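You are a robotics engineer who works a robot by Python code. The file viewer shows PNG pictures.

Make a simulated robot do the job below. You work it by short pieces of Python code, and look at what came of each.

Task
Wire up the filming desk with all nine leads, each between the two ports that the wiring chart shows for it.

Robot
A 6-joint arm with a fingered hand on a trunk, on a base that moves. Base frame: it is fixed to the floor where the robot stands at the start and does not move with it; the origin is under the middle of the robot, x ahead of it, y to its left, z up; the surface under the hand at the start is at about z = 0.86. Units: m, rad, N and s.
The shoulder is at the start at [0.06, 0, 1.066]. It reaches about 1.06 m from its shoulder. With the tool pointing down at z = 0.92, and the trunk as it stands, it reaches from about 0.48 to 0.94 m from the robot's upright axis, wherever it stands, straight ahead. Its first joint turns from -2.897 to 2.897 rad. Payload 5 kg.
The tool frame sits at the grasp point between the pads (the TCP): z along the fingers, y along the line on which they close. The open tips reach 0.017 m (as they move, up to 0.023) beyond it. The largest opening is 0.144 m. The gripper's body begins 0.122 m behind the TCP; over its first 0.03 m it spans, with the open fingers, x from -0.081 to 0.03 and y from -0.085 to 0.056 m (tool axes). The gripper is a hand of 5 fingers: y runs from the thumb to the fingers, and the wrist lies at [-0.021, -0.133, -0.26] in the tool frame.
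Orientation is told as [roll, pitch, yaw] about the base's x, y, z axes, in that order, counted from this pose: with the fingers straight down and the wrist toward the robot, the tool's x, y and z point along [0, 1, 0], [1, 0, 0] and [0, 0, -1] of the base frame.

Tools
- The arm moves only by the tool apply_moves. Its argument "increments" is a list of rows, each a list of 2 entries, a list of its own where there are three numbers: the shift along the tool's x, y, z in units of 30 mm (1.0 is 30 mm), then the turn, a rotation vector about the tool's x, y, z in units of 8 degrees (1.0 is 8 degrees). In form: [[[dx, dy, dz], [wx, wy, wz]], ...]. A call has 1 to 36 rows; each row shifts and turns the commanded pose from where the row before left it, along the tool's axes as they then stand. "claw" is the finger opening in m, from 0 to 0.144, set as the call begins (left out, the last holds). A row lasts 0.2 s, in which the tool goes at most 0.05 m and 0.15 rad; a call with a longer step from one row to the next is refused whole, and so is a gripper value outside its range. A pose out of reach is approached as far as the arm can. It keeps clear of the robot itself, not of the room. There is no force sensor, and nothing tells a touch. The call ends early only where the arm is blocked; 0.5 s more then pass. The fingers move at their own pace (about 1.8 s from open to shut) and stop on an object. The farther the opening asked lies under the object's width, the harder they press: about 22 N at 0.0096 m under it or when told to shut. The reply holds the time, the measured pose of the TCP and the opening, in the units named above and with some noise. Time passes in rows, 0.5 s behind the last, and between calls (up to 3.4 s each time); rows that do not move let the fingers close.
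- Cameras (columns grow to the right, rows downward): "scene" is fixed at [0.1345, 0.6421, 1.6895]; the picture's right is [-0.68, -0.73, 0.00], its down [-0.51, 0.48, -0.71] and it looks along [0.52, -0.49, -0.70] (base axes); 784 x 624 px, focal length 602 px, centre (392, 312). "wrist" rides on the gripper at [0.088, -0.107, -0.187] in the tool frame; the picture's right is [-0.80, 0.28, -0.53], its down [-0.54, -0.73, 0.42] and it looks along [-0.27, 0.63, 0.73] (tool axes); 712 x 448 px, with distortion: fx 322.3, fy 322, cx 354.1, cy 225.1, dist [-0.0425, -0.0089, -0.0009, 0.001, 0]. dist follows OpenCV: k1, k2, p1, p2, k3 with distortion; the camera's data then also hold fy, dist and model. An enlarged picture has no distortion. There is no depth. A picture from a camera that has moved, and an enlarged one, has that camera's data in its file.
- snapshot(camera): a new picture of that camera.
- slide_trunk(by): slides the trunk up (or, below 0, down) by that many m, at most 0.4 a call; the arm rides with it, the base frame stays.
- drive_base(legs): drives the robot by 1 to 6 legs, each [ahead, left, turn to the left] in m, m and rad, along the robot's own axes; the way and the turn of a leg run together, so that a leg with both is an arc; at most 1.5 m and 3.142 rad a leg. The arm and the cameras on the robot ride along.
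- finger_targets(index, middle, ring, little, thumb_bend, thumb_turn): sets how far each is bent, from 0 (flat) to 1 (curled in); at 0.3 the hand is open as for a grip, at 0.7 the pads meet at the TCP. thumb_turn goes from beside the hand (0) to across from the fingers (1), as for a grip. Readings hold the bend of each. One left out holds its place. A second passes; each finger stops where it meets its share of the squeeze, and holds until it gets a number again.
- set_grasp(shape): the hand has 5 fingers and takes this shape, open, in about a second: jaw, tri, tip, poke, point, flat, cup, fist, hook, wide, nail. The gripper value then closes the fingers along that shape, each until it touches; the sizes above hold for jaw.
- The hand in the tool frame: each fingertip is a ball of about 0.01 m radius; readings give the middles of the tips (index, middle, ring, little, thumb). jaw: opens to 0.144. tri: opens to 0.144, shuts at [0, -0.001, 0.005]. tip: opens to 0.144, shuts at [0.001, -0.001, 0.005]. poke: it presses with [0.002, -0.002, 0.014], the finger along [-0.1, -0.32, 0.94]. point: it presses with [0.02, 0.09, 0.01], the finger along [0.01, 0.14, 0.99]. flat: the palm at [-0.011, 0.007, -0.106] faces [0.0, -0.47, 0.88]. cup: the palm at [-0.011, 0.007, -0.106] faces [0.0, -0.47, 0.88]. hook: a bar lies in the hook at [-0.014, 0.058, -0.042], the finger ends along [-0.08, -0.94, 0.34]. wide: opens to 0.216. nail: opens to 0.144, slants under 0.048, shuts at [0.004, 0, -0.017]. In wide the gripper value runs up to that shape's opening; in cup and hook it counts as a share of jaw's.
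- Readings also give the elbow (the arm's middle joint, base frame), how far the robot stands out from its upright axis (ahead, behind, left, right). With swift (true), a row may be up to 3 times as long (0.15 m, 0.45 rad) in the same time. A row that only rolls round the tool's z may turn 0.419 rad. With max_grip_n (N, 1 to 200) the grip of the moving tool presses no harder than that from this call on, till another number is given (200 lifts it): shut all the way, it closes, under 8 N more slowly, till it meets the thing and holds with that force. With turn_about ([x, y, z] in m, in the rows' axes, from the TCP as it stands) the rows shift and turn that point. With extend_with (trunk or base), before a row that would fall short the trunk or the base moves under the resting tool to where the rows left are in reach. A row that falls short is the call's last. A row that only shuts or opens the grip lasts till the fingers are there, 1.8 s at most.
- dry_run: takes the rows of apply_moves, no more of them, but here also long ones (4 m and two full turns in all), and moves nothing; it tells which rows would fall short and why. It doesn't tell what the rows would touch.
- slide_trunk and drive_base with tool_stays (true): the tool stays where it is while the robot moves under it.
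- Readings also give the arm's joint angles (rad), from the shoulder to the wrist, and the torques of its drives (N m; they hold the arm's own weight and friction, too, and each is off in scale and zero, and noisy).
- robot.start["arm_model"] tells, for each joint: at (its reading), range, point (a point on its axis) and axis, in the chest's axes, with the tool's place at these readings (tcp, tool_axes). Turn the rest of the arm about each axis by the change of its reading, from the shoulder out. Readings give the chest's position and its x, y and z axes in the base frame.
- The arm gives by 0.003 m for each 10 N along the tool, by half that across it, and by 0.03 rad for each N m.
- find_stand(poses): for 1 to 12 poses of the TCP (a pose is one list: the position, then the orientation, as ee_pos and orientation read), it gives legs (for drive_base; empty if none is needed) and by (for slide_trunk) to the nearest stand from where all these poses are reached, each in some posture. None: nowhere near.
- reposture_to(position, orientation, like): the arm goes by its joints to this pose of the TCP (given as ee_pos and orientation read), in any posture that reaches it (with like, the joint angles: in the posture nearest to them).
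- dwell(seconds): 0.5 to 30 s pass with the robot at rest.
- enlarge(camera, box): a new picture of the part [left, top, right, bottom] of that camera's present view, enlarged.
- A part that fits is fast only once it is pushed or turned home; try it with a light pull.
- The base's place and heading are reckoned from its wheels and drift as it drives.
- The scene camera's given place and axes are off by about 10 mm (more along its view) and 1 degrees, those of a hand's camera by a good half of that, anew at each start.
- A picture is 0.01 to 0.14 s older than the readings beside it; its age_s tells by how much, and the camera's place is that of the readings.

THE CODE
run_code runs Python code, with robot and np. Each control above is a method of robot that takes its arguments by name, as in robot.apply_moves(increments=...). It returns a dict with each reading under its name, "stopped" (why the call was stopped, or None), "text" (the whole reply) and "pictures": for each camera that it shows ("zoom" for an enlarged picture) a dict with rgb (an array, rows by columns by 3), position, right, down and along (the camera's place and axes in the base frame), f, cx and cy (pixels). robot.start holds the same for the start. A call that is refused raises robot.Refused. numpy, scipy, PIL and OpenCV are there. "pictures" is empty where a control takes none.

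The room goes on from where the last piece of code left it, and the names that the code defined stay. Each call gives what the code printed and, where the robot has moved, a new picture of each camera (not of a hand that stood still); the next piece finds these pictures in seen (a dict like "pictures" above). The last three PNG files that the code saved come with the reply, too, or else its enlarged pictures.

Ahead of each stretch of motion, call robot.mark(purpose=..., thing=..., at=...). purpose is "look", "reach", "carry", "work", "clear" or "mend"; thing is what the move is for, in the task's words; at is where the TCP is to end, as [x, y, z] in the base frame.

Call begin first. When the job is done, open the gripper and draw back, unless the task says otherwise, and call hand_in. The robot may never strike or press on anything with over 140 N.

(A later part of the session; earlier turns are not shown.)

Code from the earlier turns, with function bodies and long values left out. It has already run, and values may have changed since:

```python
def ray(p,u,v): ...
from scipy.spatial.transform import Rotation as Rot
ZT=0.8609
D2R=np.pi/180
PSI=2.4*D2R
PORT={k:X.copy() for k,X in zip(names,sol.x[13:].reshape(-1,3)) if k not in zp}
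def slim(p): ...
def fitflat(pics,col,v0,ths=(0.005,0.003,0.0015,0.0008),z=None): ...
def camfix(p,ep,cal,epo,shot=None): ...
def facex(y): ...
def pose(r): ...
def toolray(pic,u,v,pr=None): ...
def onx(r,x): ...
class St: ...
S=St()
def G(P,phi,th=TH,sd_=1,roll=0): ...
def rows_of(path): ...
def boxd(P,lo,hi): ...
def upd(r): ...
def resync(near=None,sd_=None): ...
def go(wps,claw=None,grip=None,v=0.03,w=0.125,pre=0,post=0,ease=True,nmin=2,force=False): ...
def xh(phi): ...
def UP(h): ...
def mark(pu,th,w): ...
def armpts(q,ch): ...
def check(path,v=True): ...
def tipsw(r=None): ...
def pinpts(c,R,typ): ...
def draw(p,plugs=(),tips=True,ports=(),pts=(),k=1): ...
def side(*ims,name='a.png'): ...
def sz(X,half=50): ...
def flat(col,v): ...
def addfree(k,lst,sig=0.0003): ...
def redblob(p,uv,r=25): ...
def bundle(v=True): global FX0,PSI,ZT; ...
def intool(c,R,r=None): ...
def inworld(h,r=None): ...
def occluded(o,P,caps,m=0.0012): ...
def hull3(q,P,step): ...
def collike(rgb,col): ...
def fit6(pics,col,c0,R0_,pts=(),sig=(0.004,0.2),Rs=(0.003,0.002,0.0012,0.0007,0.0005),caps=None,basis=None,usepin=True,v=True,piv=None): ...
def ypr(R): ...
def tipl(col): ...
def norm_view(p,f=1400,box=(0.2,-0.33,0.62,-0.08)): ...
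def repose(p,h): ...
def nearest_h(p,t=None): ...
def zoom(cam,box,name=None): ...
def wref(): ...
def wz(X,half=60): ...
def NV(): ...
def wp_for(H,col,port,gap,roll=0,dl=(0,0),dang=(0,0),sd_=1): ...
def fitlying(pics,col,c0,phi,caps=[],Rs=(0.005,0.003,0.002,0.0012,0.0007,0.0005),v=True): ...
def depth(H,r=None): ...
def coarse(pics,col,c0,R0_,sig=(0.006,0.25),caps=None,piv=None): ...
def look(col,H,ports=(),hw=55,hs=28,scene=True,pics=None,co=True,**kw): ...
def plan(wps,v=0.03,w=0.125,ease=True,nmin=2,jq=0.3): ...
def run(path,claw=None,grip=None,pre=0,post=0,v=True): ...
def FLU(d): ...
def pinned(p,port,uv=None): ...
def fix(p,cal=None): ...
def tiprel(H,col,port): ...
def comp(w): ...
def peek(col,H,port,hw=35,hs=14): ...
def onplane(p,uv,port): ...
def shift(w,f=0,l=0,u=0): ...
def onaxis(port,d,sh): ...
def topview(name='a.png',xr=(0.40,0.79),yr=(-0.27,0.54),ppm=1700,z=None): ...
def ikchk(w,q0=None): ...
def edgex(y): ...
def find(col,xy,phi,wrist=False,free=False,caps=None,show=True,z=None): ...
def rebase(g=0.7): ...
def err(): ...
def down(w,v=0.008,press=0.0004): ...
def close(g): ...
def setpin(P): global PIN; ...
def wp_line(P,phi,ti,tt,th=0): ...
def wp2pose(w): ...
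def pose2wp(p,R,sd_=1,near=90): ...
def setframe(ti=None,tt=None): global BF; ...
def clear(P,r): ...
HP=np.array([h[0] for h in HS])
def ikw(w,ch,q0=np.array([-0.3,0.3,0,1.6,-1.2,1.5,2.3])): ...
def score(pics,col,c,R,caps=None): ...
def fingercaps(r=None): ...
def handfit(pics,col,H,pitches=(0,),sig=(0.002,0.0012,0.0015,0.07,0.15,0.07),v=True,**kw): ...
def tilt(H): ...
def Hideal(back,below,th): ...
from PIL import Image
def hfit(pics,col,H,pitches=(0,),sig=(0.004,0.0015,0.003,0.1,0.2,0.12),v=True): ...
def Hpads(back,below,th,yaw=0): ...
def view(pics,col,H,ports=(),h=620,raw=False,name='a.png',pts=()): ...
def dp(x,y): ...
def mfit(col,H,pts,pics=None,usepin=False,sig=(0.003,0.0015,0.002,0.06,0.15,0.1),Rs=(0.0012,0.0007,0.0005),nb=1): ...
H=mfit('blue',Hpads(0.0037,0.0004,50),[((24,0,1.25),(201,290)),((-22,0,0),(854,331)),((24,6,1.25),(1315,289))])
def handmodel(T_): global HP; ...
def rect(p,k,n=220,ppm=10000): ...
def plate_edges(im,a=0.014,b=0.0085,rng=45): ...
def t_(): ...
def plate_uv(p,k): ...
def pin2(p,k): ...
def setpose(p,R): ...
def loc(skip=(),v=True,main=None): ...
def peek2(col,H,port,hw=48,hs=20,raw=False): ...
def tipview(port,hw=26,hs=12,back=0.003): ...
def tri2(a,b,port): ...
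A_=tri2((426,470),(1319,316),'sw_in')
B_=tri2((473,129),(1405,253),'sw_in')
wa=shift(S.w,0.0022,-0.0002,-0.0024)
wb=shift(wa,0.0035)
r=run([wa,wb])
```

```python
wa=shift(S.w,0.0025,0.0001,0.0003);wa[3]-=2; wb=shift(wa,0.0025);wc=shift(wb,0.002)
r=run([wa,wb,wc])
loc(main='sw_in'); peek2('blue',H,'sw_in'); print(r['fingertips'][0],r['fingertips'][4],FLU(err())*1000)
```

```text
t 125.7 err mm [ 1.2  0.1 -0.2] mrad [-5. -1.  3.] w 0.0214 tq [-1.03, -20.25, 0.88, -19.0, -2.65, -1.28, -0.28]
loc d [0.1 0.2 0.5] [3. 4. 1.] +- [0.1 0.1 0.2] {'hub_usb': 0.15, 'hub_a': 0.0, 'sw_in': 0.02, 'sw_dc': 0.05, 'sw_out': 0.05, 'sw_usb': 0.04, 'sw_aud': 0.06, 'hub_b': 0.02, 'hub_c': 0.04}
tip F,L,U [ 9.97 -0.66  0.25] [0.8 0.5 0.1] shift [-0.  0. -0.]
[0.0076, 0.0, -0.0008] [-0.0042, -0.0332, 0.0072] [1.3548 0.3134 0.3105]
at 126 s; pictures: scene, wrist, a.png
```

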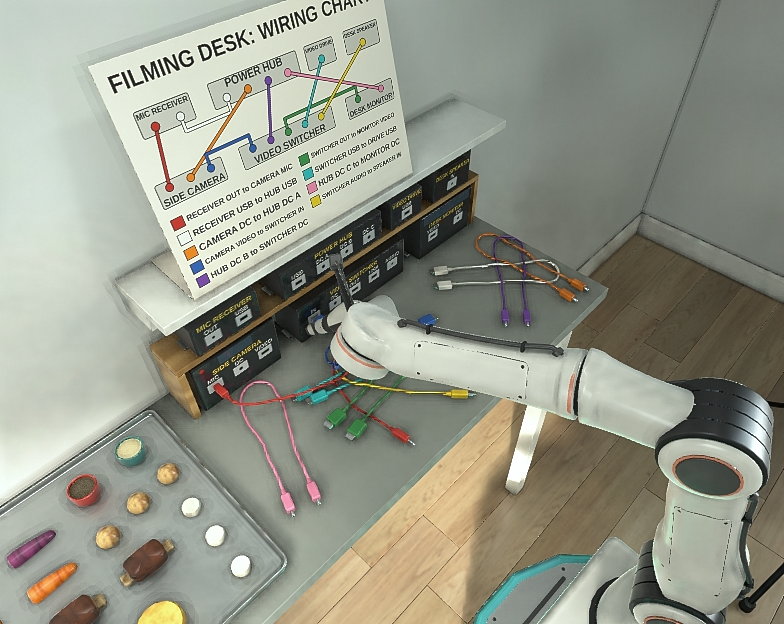

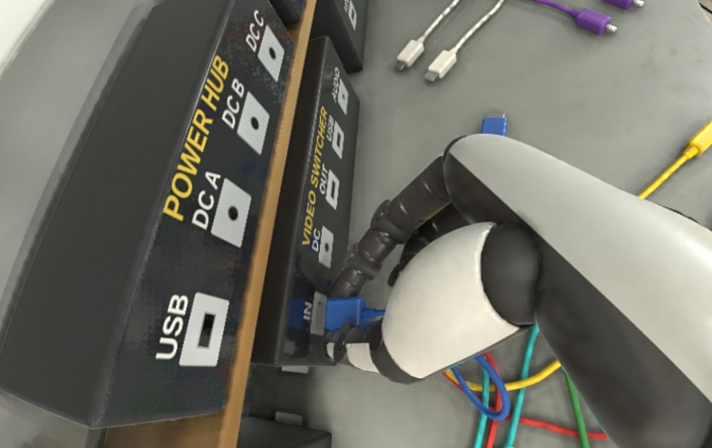

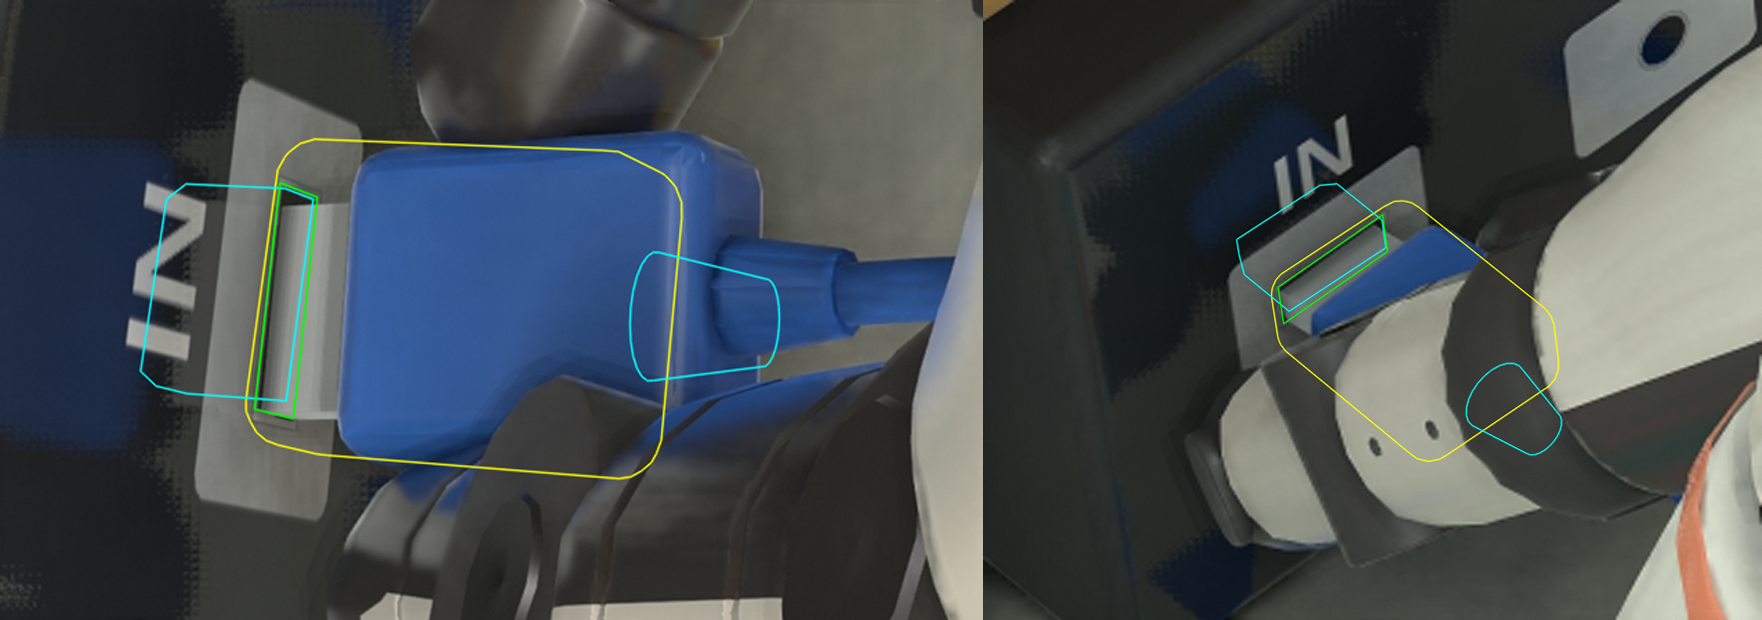

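```python
print(S.last['bend'])
Hs=Hpads(-0.003,-0.002,56,6)
H=mfit('blue',Hs,[((-22,0,0),(845,292))],sig=(0.003,0.0015,0.002,0.08,0.15,0.1),Rs=(0.002,0.0012,0.0007,0.0005))
print(tiprel(H,'blue','sw_in'));view(S.pics,'blue',H,ports=['sw_in'])
```

```text
[0.73, 0.93, 0.95, 0.96, 0.68, 1.0]
fit d [-1.1  0.1  0.1] [0.9 2.9 0.3] +- [0.8 0.3 1.6] [2.9 1.7 0.5] n [71] rms 0.07
ypr [ 4.7  6.5 -0.4] tilt 58.6 res px [[0.1, -0.1]]
tips in plug frame (mm) [[2.3, -16.9, -1.7], [6.3, 19.0, -2.1]]
(array([ 3.29,  0.71, -1.71]), array([ 4.7,  6.5, -0.4]))
at 126 s; pictures: a.png
```

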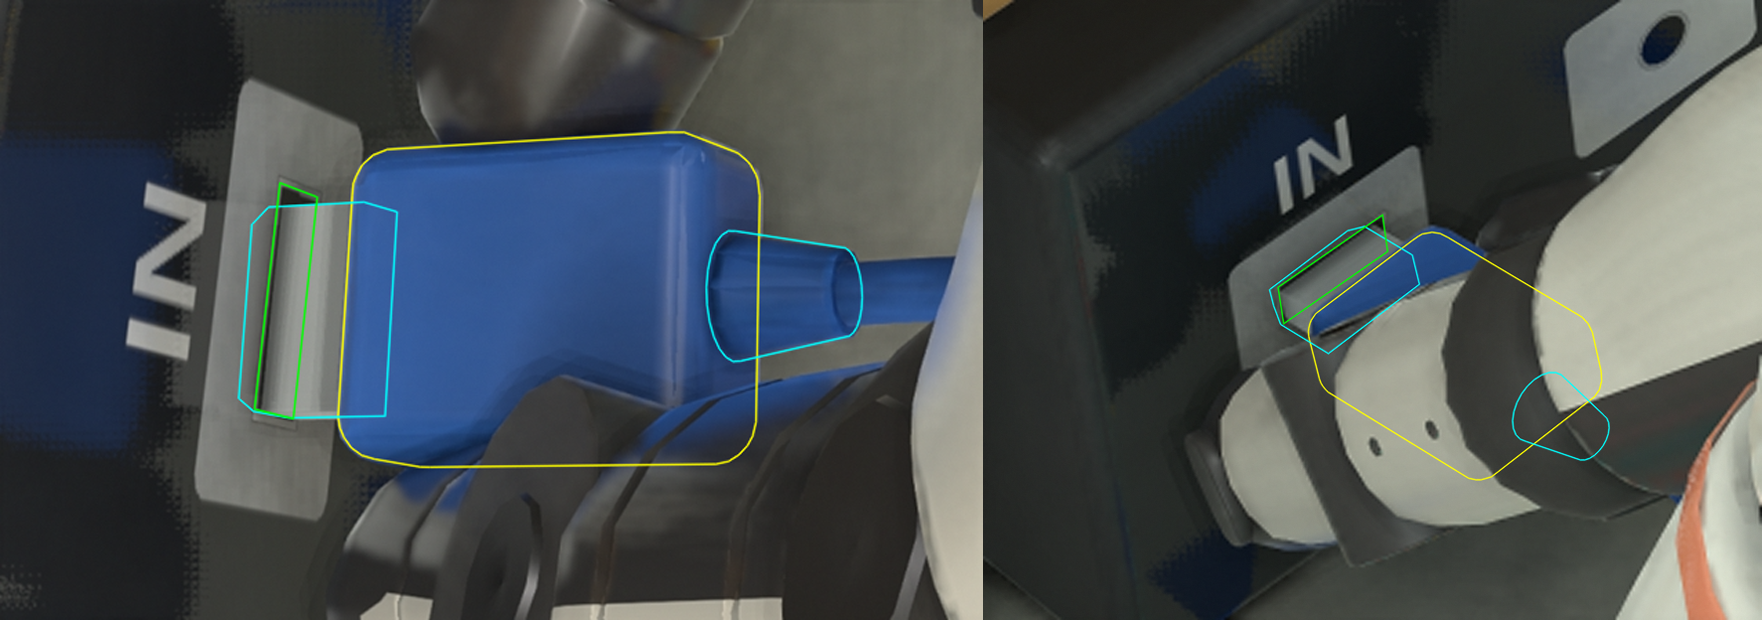

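```python
def about(w,X,dyaw=0,dpitch=0,droll=0):
    "way point turned about the point X (deg; pitch>0 = nose up)"
    p,R=wp2pose(w);dR=Rot.from_rotvec(D2R*(dyaw*np.array([0,0,1.])-dpitch*xh(PSI/D2R+90)+droll*NV())).as_matrix()
    return pose2wp(X+dR@(p-X),dR@R,w[5],w[3])
mark('mend','blue lead',S.w)
wa=shift(about(S.w,PORT['sw_in'],-2.0,4.0),-0.0005,-0.0005,-0.0004)
check([wa])
r=run([wa],grip=22)
r=robot.finger_targets(thumb_bend=0.75);upd(r)
print(r['fingertips'][0],r['fingertips'][4],r['bend'],r['gripper_width'],r['joint torques'])
loc(main='sw_in'); peek2('blue',H,'sw_in')
```

```text
rows 1 clear rack/shelf/chart/table [0.003 0.071 0.079 0.004] [(0, 1), (0, 18), (0, 18), (0, 13)] lim 0.38 q6 1.11 dq 0.17 err 0.0000 [-0.37  0.11  1.74 -1.18  1.11  2.62]
t 127.1 err mm [ 1.7  0.5 -0.9] mrad [-2.  5. -0.] w 0.0211 tq [0.51, -19.6, 0.74, -17.54, -2.43, -0.86, -0.36]
[0.0093, 0.0044, 0.0015] [-0.0063, -0.0264, 0.005] [0.72, 0.93, 0.95, 0.96, 0.66, 1.0] 0.0195 [1.36, -18.9, 0.81, -17.15, -2.65, -0.57, -0.2]
loc d [ 0.4 -0.4  1.3] [ 3.  3. -2.] +- [0.2 0.1 0.2] {'hub_usb': 0.2, 'hub_a': 0.13, 'sw_in': 0.03, 'sw_dc': 0.07, 'sw_out': 0.08, 'sw_usb': 0.05, 'sw_aud': 0.12, 'hub_b': 0.13, 'hub_c': 0.07}
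tip F,L,U [ 3.54  0.49 -1.54] [ 2.8  2.7 -0.4] shift [-0.1  0.3 -0.1]
at 133 s; pictures: scene, wrist, a.png
```

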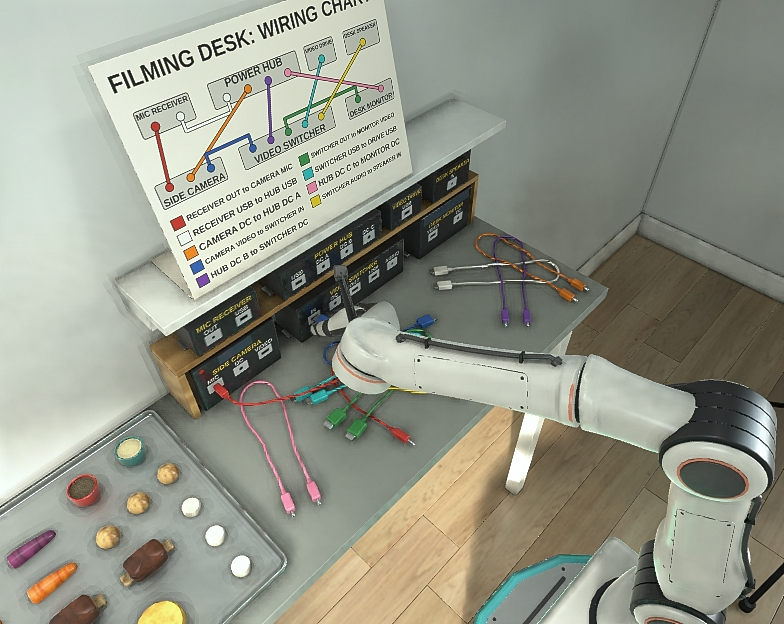

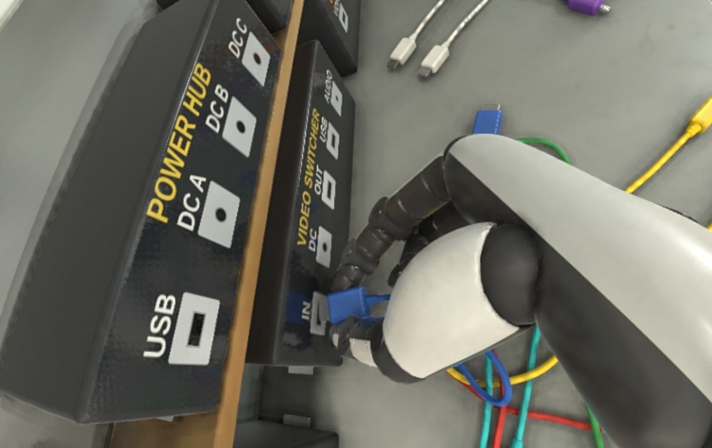

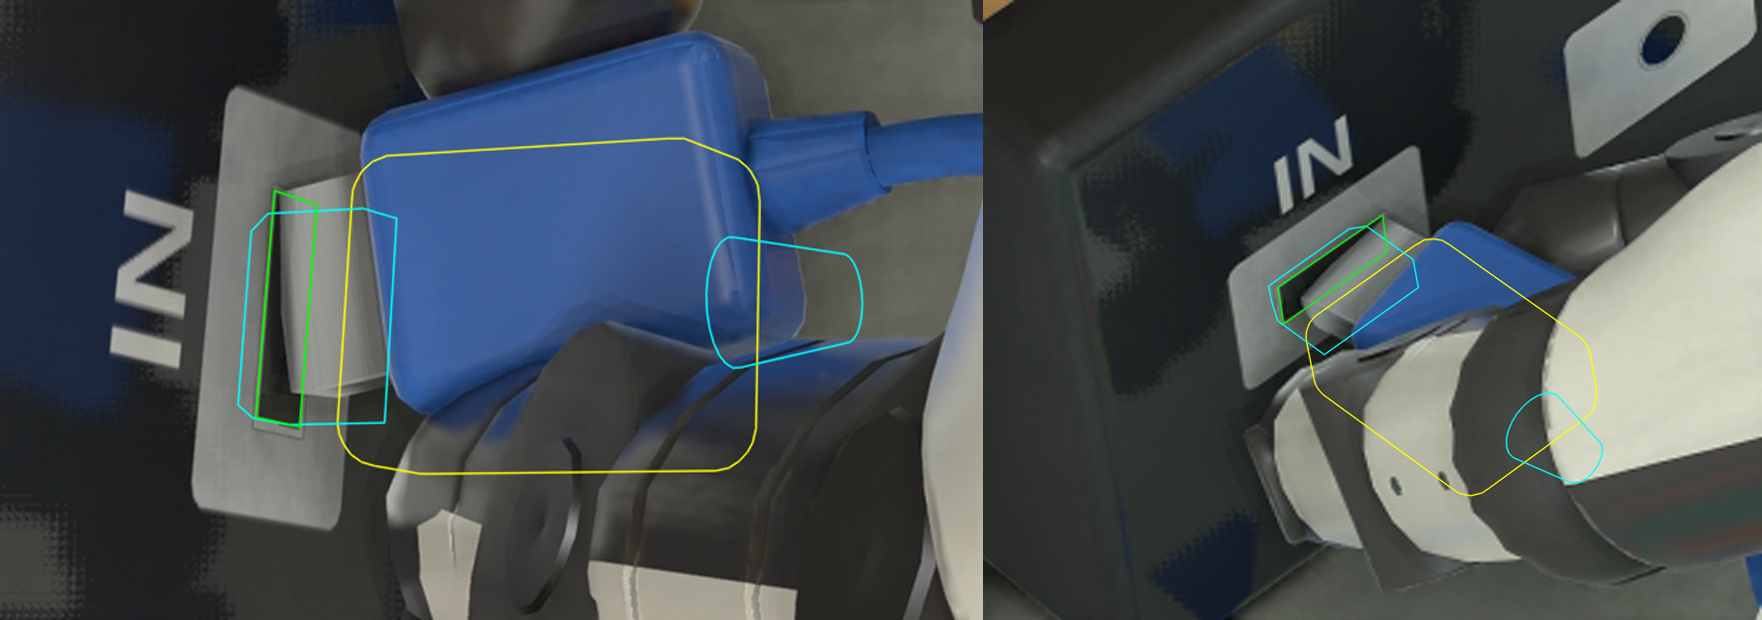

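```python
H=mfit('blue',Hpads(-0.003,-0.002,58,-6),[((-22,0,0),(878,152)),((24,6.2,1.25),(291,392))],sig=(0.004,0.002,0.002,0.1,0.15,0.3),Rs=(0.006,0.003,0.002,0.0012,0.0007,0.0005))
print(tiprel(H,'blue','sw_in'));view(S.pics,'blue',H,ports=['sw_in'])
```

```text
fit d [-3.2 -0.7  2.7] [-5.1 -0.2 13. ] +- [0.5 0.2 0.9] [2.2 1.2 0.3] n [73, 12] rms 0.18
ypr [13.1  1.7 -8.4] tilt 57.6 res px [[-0.5, -0.5], [-0.8, -0.4]]
tips in plug frame (mm) [[4.2, -16.3, -6.1], [8.4, 18.1, -3.0]]
(array([ 0.63, -0.61, -0.71]), array([13.1,  1.7, -8.4]))
at 133 s; pictures: a.png
```

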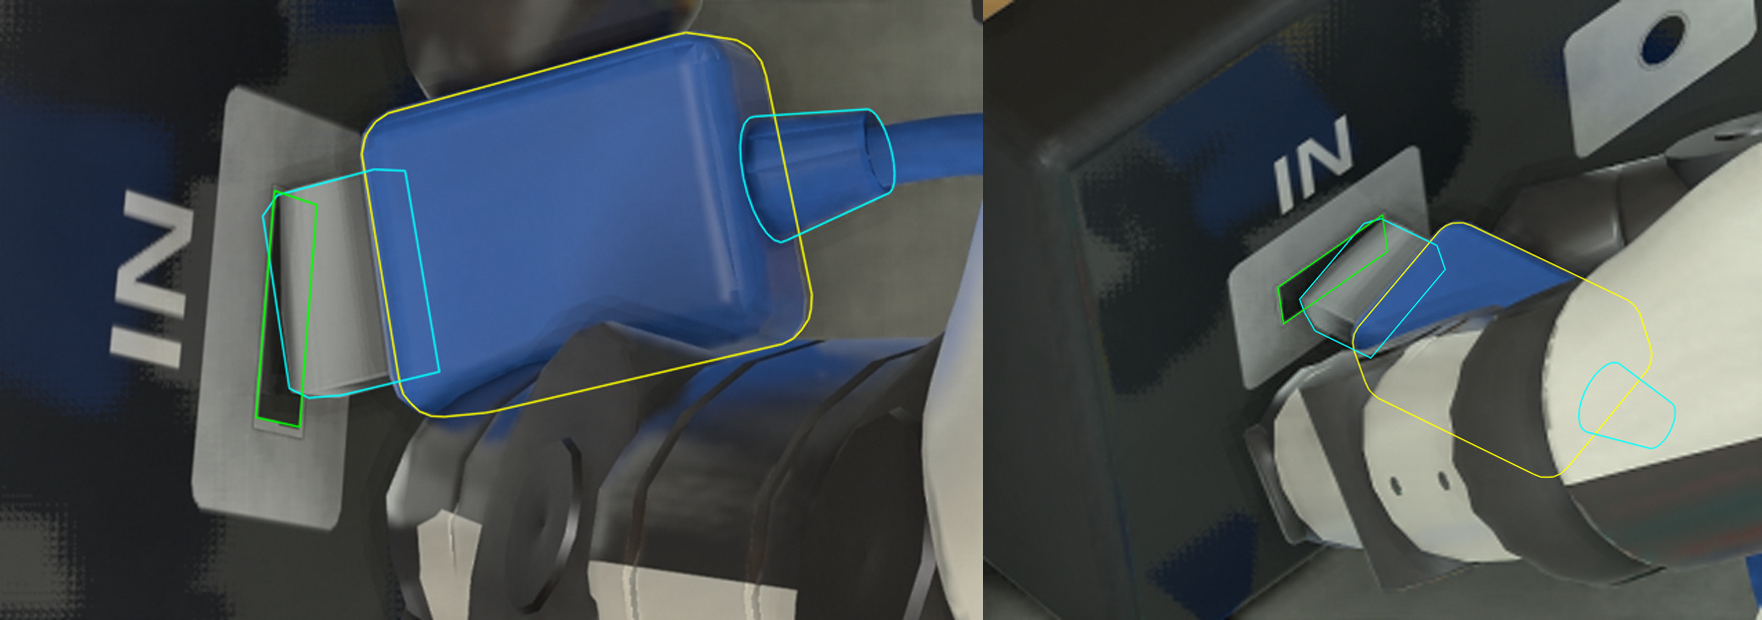

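```python
print(S.w)
for rl,pt in((0,0),(-3,1.7),(-4,3),(-5,3.5)):
    wg=comp(wp_for(H,'blue','sw_in',0.0,roll=rl,dang=(0,pt)));print(rl,pt,wg);check([wg])
    p_,R_=wp2pose(wg);P_=p_+HP@R_.T;print((P_[[9,11,13,15]]-[0,0,ZT]).round(3).tolist())
topview('a.png',xr=(0.52,0.79),yr=(0.0,0.48),ppm=2800)
```

```text
[ 0.7317  0.2469  0.9054 -5.2815 56.3829  1.     -0.3673]
0 0 [  0.732    0.2507   0.9068 -16.141   55.3653   1.       8.2859]
rows 1 clear rack/shelf/chart/table [-0.     0.069  0.078  0.   ] [(0, 1), (0, 18), (0, 18), (0, 13)] lim 0.26 q6 1.24 dq 0.13 err 0.0000 [-0.39  0.15  1.65 -1.12  1.24  2.74]
[[0.67, 0.203, 0.025], [0.652, 0.216, 0.016], [0.635, 0.238, 0.014], [0.607, 0.239, 0.025]]
-3 1.7 [  0.732    0.2507   0.9069 -16.1972  54.6919   1.       4.9034]
rows 1 clear rack/shelf/chart/table [-0.     0.063  0.072  0.004] [(0, 1), (0, 18), (0, 18), (0, 13)] lim 0.31 q6 1.31 dq 0.20 err 0.0000 [-0.41  0.18  1.62 -1.17  1.31  2.69]
[[0.67, 0.202, 0.029], [0.651, 0.215, 0.02], [0.634, 0.236, 0.017], [0.606, 0.238, 0.029]]
-4 3 [  0.732    0.2507   0.9071 -16.2315  53.7712   1.       3.5449]
rows 1 clear rack/shelf/chart/table [-0.     0.058  0.067  0.006] [(0, 1), (0, 18), (0, 18), (0, 13)] lim 0.35 q6 1.34 dq 0.23 err 0.0000 [-0.41  0.19  1.6  -1.18  1.34  2.65]
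[[0.67, 0.202, 0.031], [0.651, 0.214, 0.022], [0.634, 0.236, 0.02], [0.606, 0.237, 0.033]]
-5 3.5 [  0.732    0.2507   0.9071 -16.1909  53.6115   1.       2.4393]
rows 1 clear rack/shelf/chart/table [-0.     0.056  0.066  0.008] [(0, 1), (0, 18), (0, 18), (0, 13)] lim 0.36 q6 1.36 dq 0.25 err 0.0000 [-0.41  0.2   1.59 -1.19  1.36  2.64]
[[0.67, 0.202, 0.033], [0.651, 0.214, 0.024], [0.634, 0.235, 0.021], [0.606, 0.237, 0.034]]
at 138 s; pictures: a.png
```

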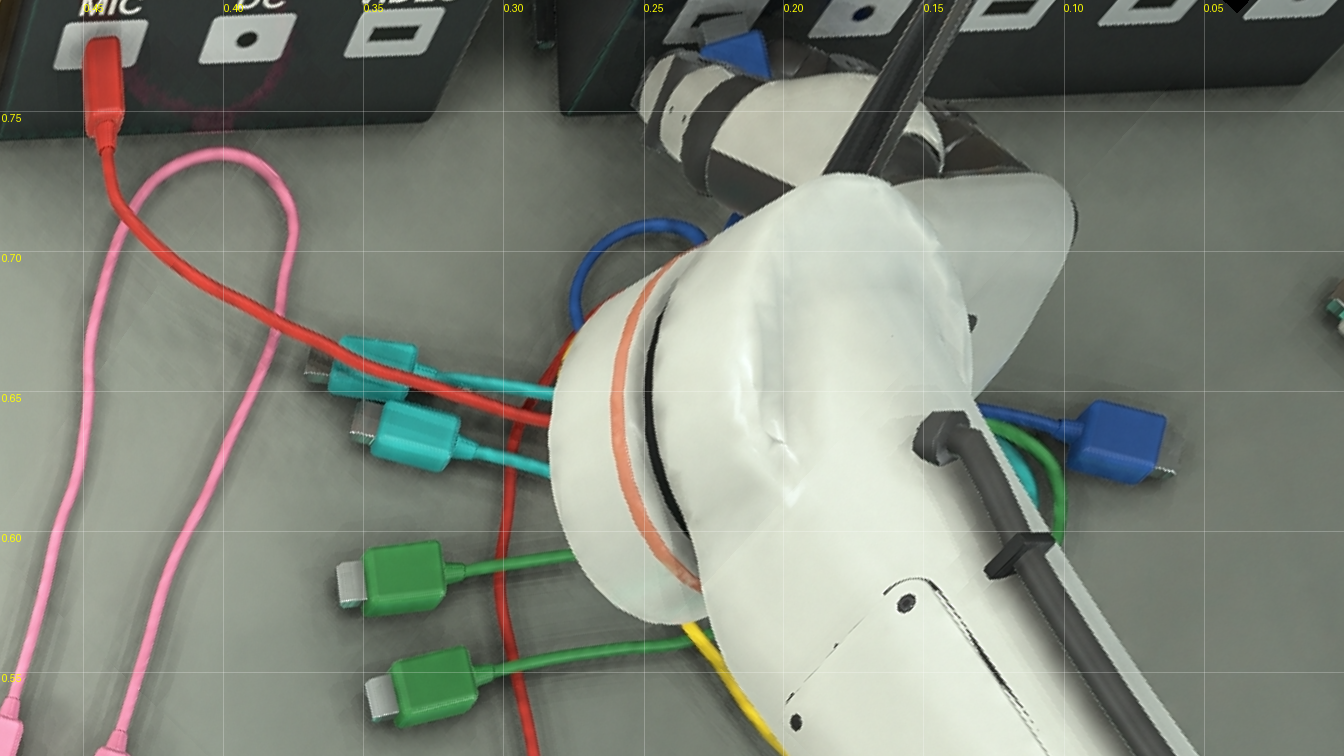

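```python
loc(main='sw_in'); peek2('blue',H,'sw_in')
Image.fromarray(robot.snapshot(camera='wrist')['pictures']['wrist']['rgb']).resize((1424,896),Image.BICUBIC).save('w.png')
```

```text
loc d [ 0.3 -0.2  1.3] [ 2.  2. -1.] +- [0.1 0.1 0.2] {'hub_usb': 0.16, 'hub_a': 0.01, 'sw_in': 0.02, 'sw_dc': 0.06, 'sw_out': 0.05, 'sw_usb': 0.04, 'sw_aud': 0.07, 'hub_b': 0.02, 'hub_c': 0.05}
tip F,L,U [ 0.56 -0.34 -0.72] [13.1  1.7 -8.5] shift [-0.   0.1 -0. ]
at 148 s; pictures: a.png, w.png
```

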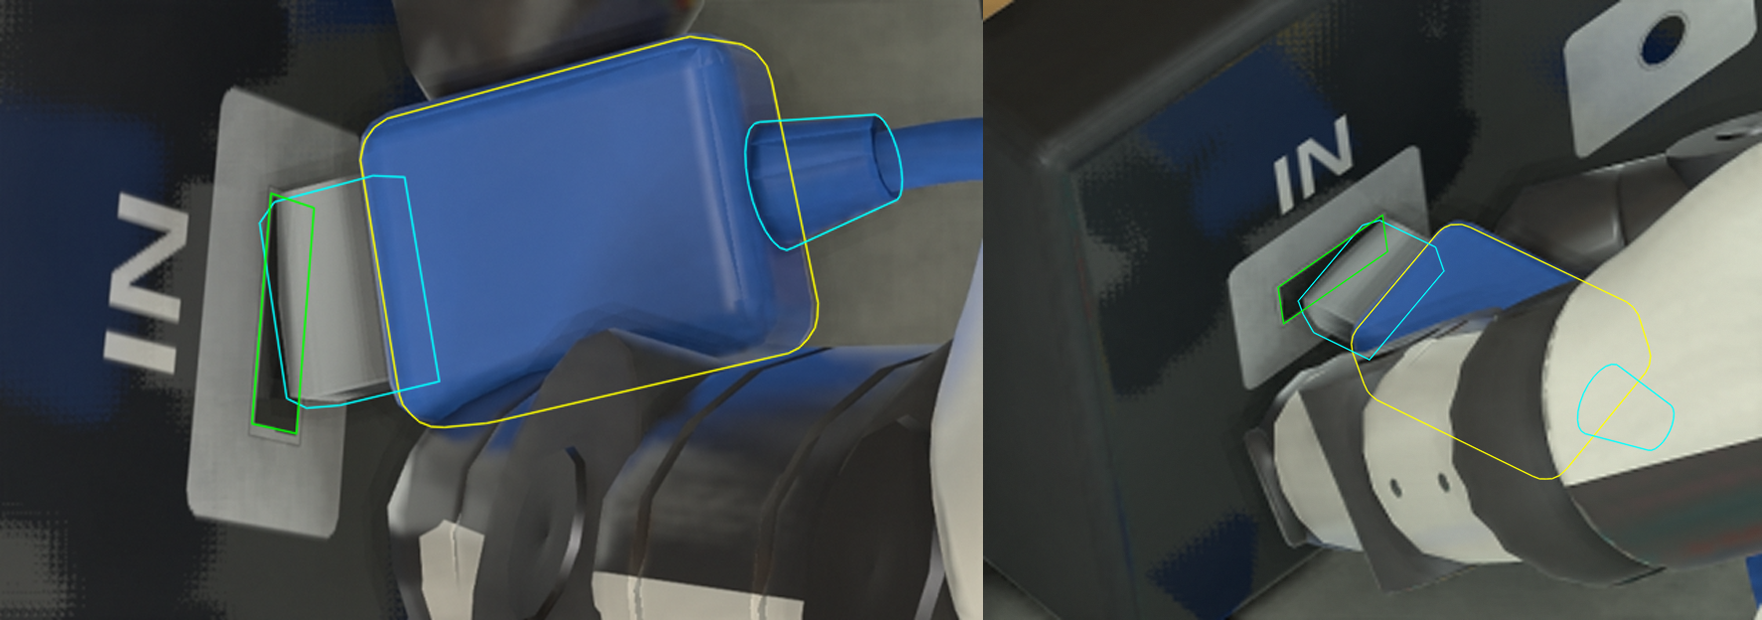

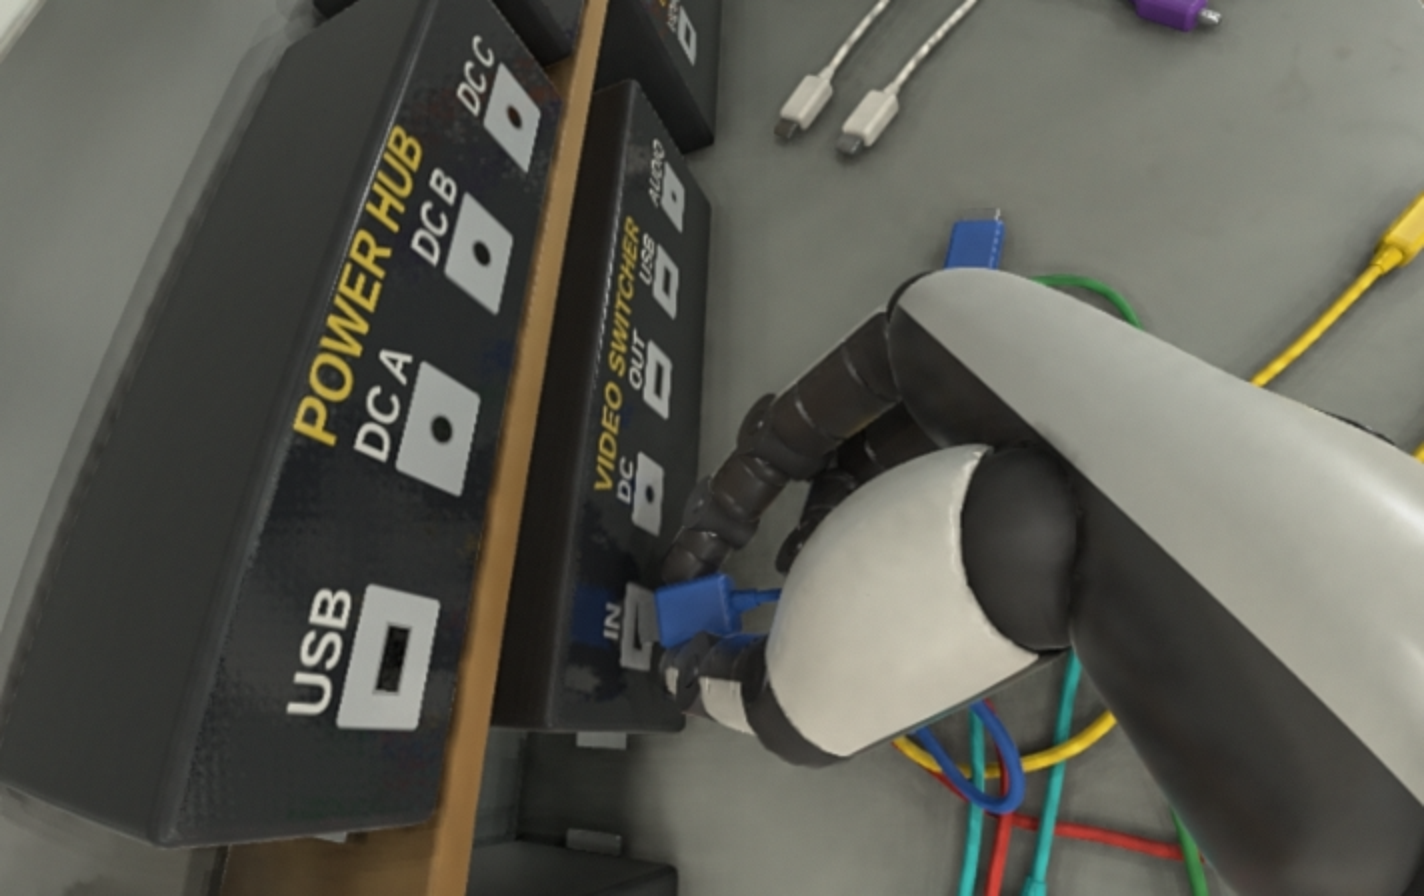

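```python
kw_=dict(roll=-4,dang=(1.5,3.8))
wa=comp(wp_for(H,'blue','sw_in',0.0005,dl=(0,-0.0002),**kw_))
mark('work','blue lead',wp_for(H,'blue','sw_in',-0.005,**kw_))
r=go([wa],w=0.07,force=True)
loc(main='sw_in'); peek2('blue',H,'sw_in'); print(r['fingertips'][0],r['fingertips'][4],FLU(err())*1000)
```

```text
rows 5 clear rack/shelf/chart/table [0.001 0.057 0.066 0.004] [(4, 1), (4, 18), (4, 18), (0, 13)] lim 0.38 q6 1.14 dq 0.06 err 0.0000 [-0.4   0.18  1.6  -1.16  1.33  2.62]
t 149.3 err mm [1.6 1.3 0.7] mrad [-4. -2.  2.] w 0.0199 tq [-0.31, -21.44, 0.94, -17.77, -2.66, -1.03, -0.25]
loc d [ 0.9 -1.7  0.2] [2. 2. 1.] +- [0.1 0.1 0.2] {'hub_usb': 0.19, 'hub_a': 0.05, 'sw_in': 0.02, 'sw_dc': 0.05, 'sw_out': 0.03, 'sw_usb': 0.04, 'sw_aud': 0.06, 'hub_b': 0.04, 'hub_c': 0.02}
tip F,L,U [ 0.07 -1.39 -0.02] [ 3.8  3.4 -4. ] shift [-0.  0. -0.]
[0.0104, 0.0062, 0.002] [-0.0048, -0.025, 0.0051] [ 2.479  -0.4205  0.8216]
at 154 s; pictures: scene, wrist, a.png
```

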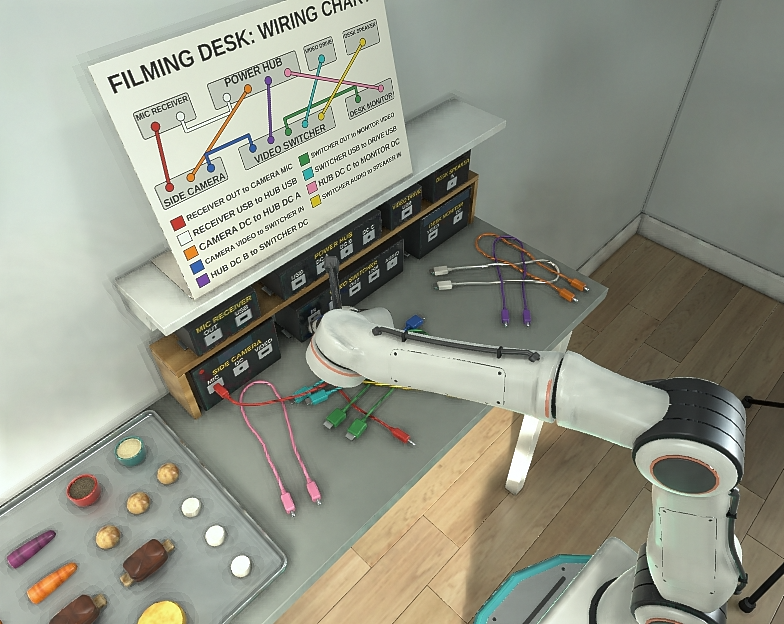

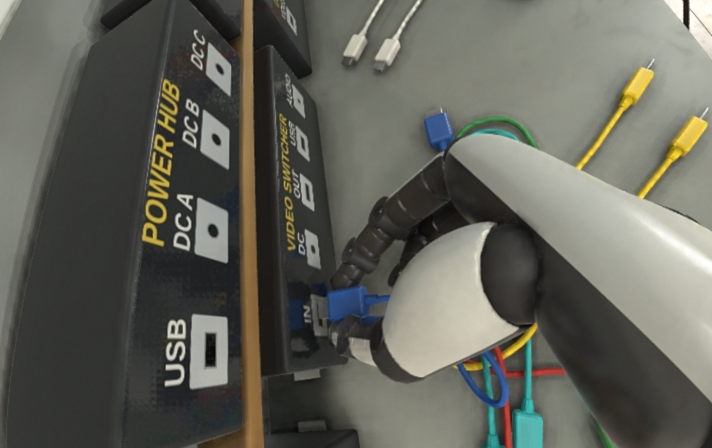

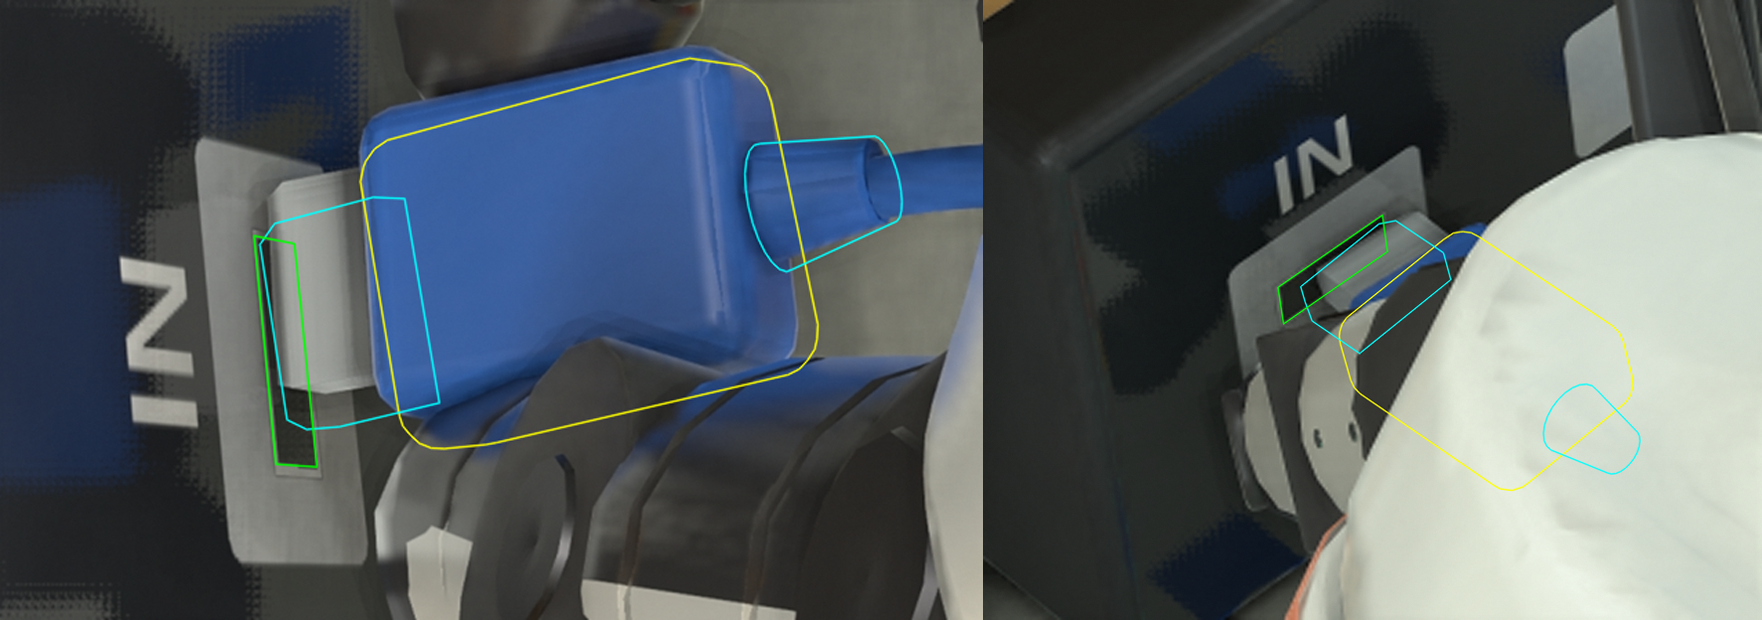

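```python
H=mfit('blue',H,[((-22,0,0),(878,182)),((24,6.2,1.25),(283,386)),((24,-6.2,1.25),(268,200)),((24,6.2,1.25),(1317,269))],sig=(0.003,0.003,0.002,0.1,0.1,0.15),Rs=(0.003,0.002,0.0012,0.0007,0.0005))
print(tiprel(H,'blue','sw_in'));view(S.pics,'blue',H,ports=['sw_in'])
```

```text
fit d [-1.2 -0.9  2.7] [ 2.6  3.8 -3.7] +- [0.3 0.1 0.7] [1.5 0.7 0.2] n [74] rms 0.21
ypr [-0.1  7.  -1.7] tilt 61.0 res px [[-0.1, -0.0], [-1.3, -1.0], [-0.5, 1.2], [0.7, 0.7]]
tips in plug frame (mm) [[7.5, -17.4, -8.0], [9.2, 17.3, -5.6]]
(array([-1.06, -3.71,  1.32]), array([-0.1,  7. , -1.7]))
at 154 s; pictures: a.png
```

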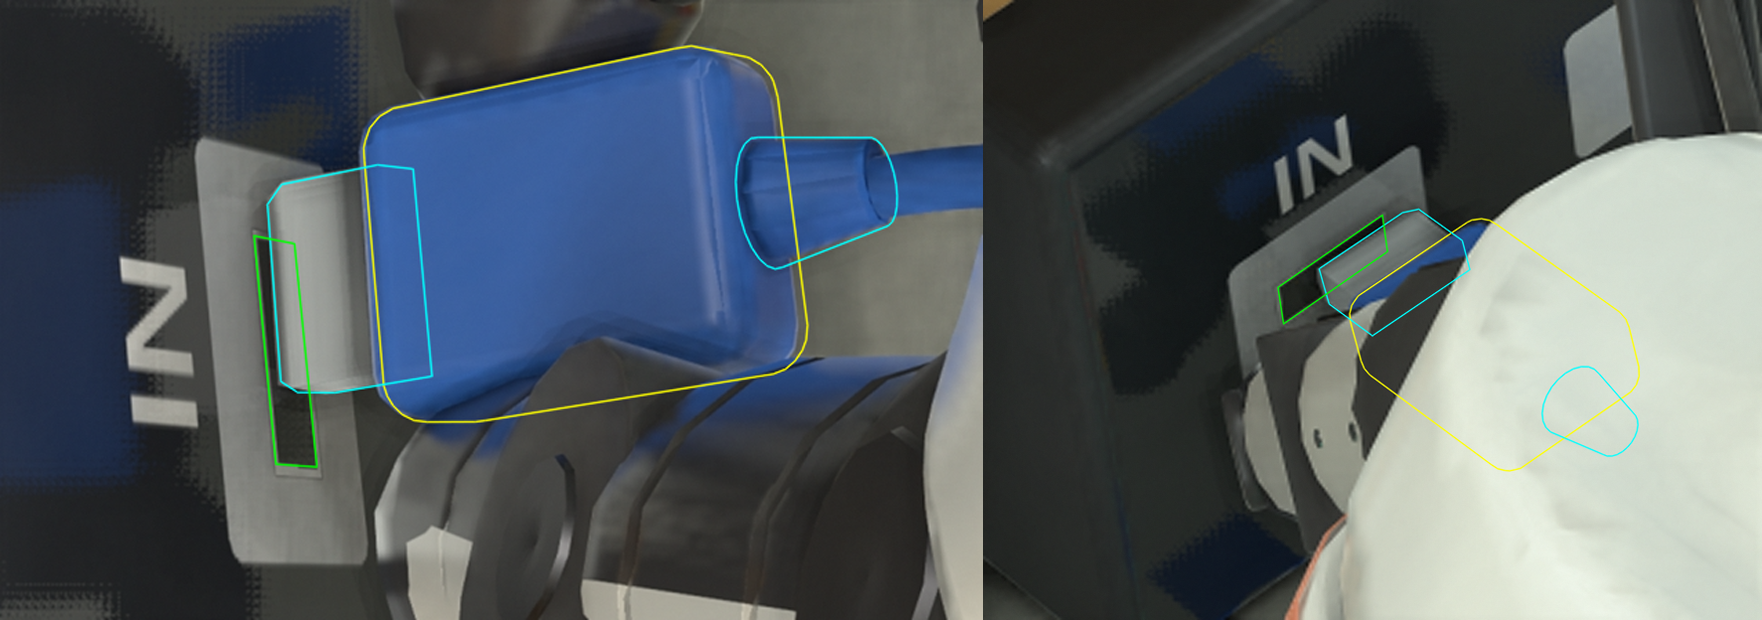

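```python
kw_=dict(roll=-1.7,dang=(0,5))
wa=comp(wp_for(H,'blue','sw_in',0.0008,dl=(0,-0.0001),**kw_))
wb=shift(wa,0.003);wc=shift(wa,0.0058)
check([wa,wb,wc])
r=run([wa,wa,wb,wc])
loc(main='sw_in'); peek2('blue',H,'sw_in'); print(r['fingertips'][0],r['fingertips'][4],FLU(err())*1000)
```

```text
rows 3 clear rack/shelf/chart/table [-0.004  0.059  0.068  0.003] [(2, 1), (2, 18), (2, 18), (0, 13)] lim 0.34 q6 1.23 dq 0.09 err 0.0000 [-0.39  0.16  1.65 -1.15  1.23  2.66]
t 159.3 err mm [-0.3 -0.6 -1.3] mrad [-1.  2. -3.] w 0.02 tq [0.96, -19.99, 0.7, -18.25, -2.88, -1.69, -0.23]
loc d [0.3 0.7 1.7] [2. 2. 2.] +- [0.1 0.1 0.2] {'hub_usb': 0.15, 'hub_a': 0.0, 'sw_in': 0.02, 'sw_dc': 0.05, 'sw_out': 0.03, 'sw_usb': 0.01, 'sw_aud': 0.05, 'hub_b': 0.02, 'hub_c': 0.04}
tip F,L,U [ 2.66  0.41 -0.6 ] [ 2.3  5.2 -1.5] shift [0. 0. 0.]
[0.0104, 0.0062, 0.002] [-0.0066, -0.0254, 0.0054] [0.0853 0.0909 0.3625]
at 160 s; pictures: scene, wrist, a.png
```

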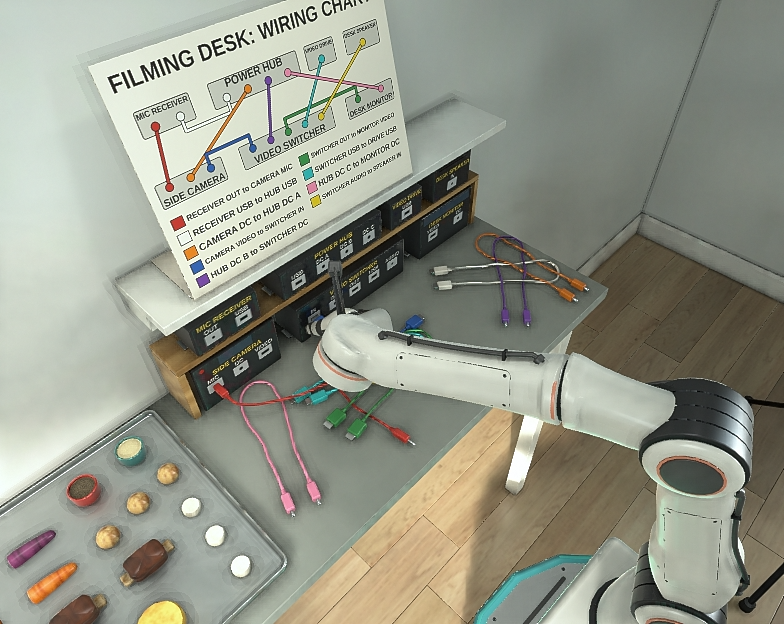

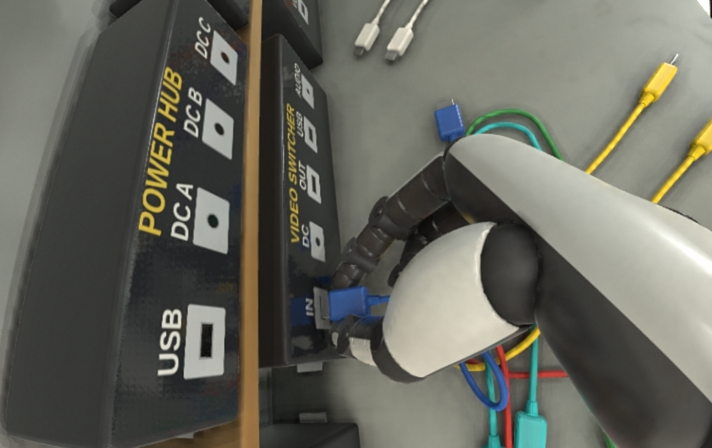

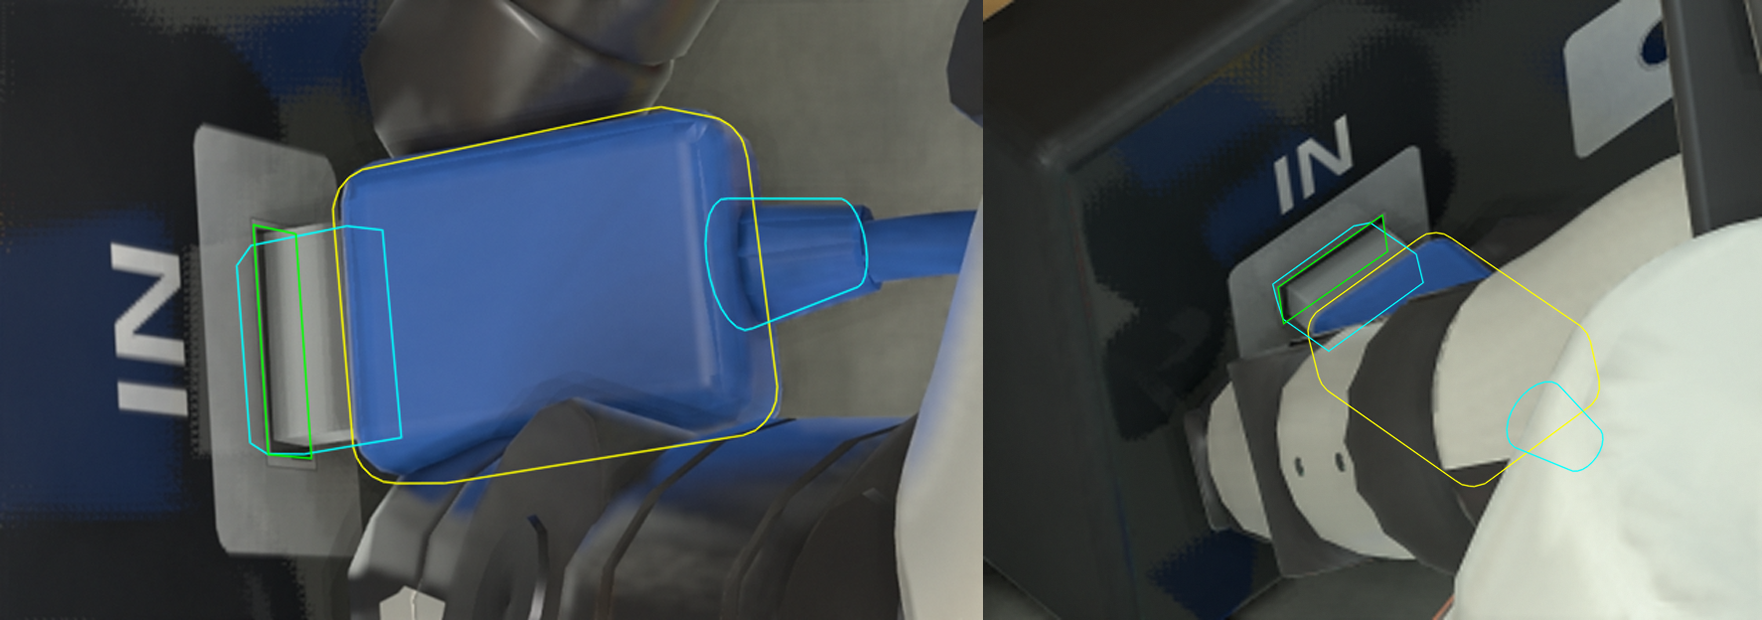

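```python
wa=shift(S.w,0.002,0.0002,0.0005);wb=shift(wa,0.002)
r=run([wa,wb])
loc(main='sw_in'); peek2('blue',H,'sw_in'); print(r['fingertips'][0],r['fingertips'][4],FLU(err())*1000)
```

```text
t 161.0 err mm [-2.2  0.2  0.2] mrad [-2.  3. -0.] w 0.02 tq [0.48, -19.83, 0.84, -19.86, -3.1, -2.58, -0.22]
loc d [-0.1 -0.5  0.8] [ 5. -0.  3.] +- [0.1 0.1 0.2] {'hub_usb': 0.16, 'hub_a': 0.06, 'sw_in': 0.01, 'sw_dc': 0.01, 'sw_out': 0.03, 'sw_usb': 0.02, 'sw_aud': 0.06, 'hub_b': 0.1, 'hub_c': 0.11}
tip F,L,U [4.27 0.38 0.52] [ 2.4  5.1 -1.4] shift [0.2 0.1 0.1]
[0.0104, 0.0062, 0.002] [-0.006, -0.0255, 0.004] [-2.265  -0.2026  0.9486]
at 166 s; pictures: scene, wrist, a.png
```

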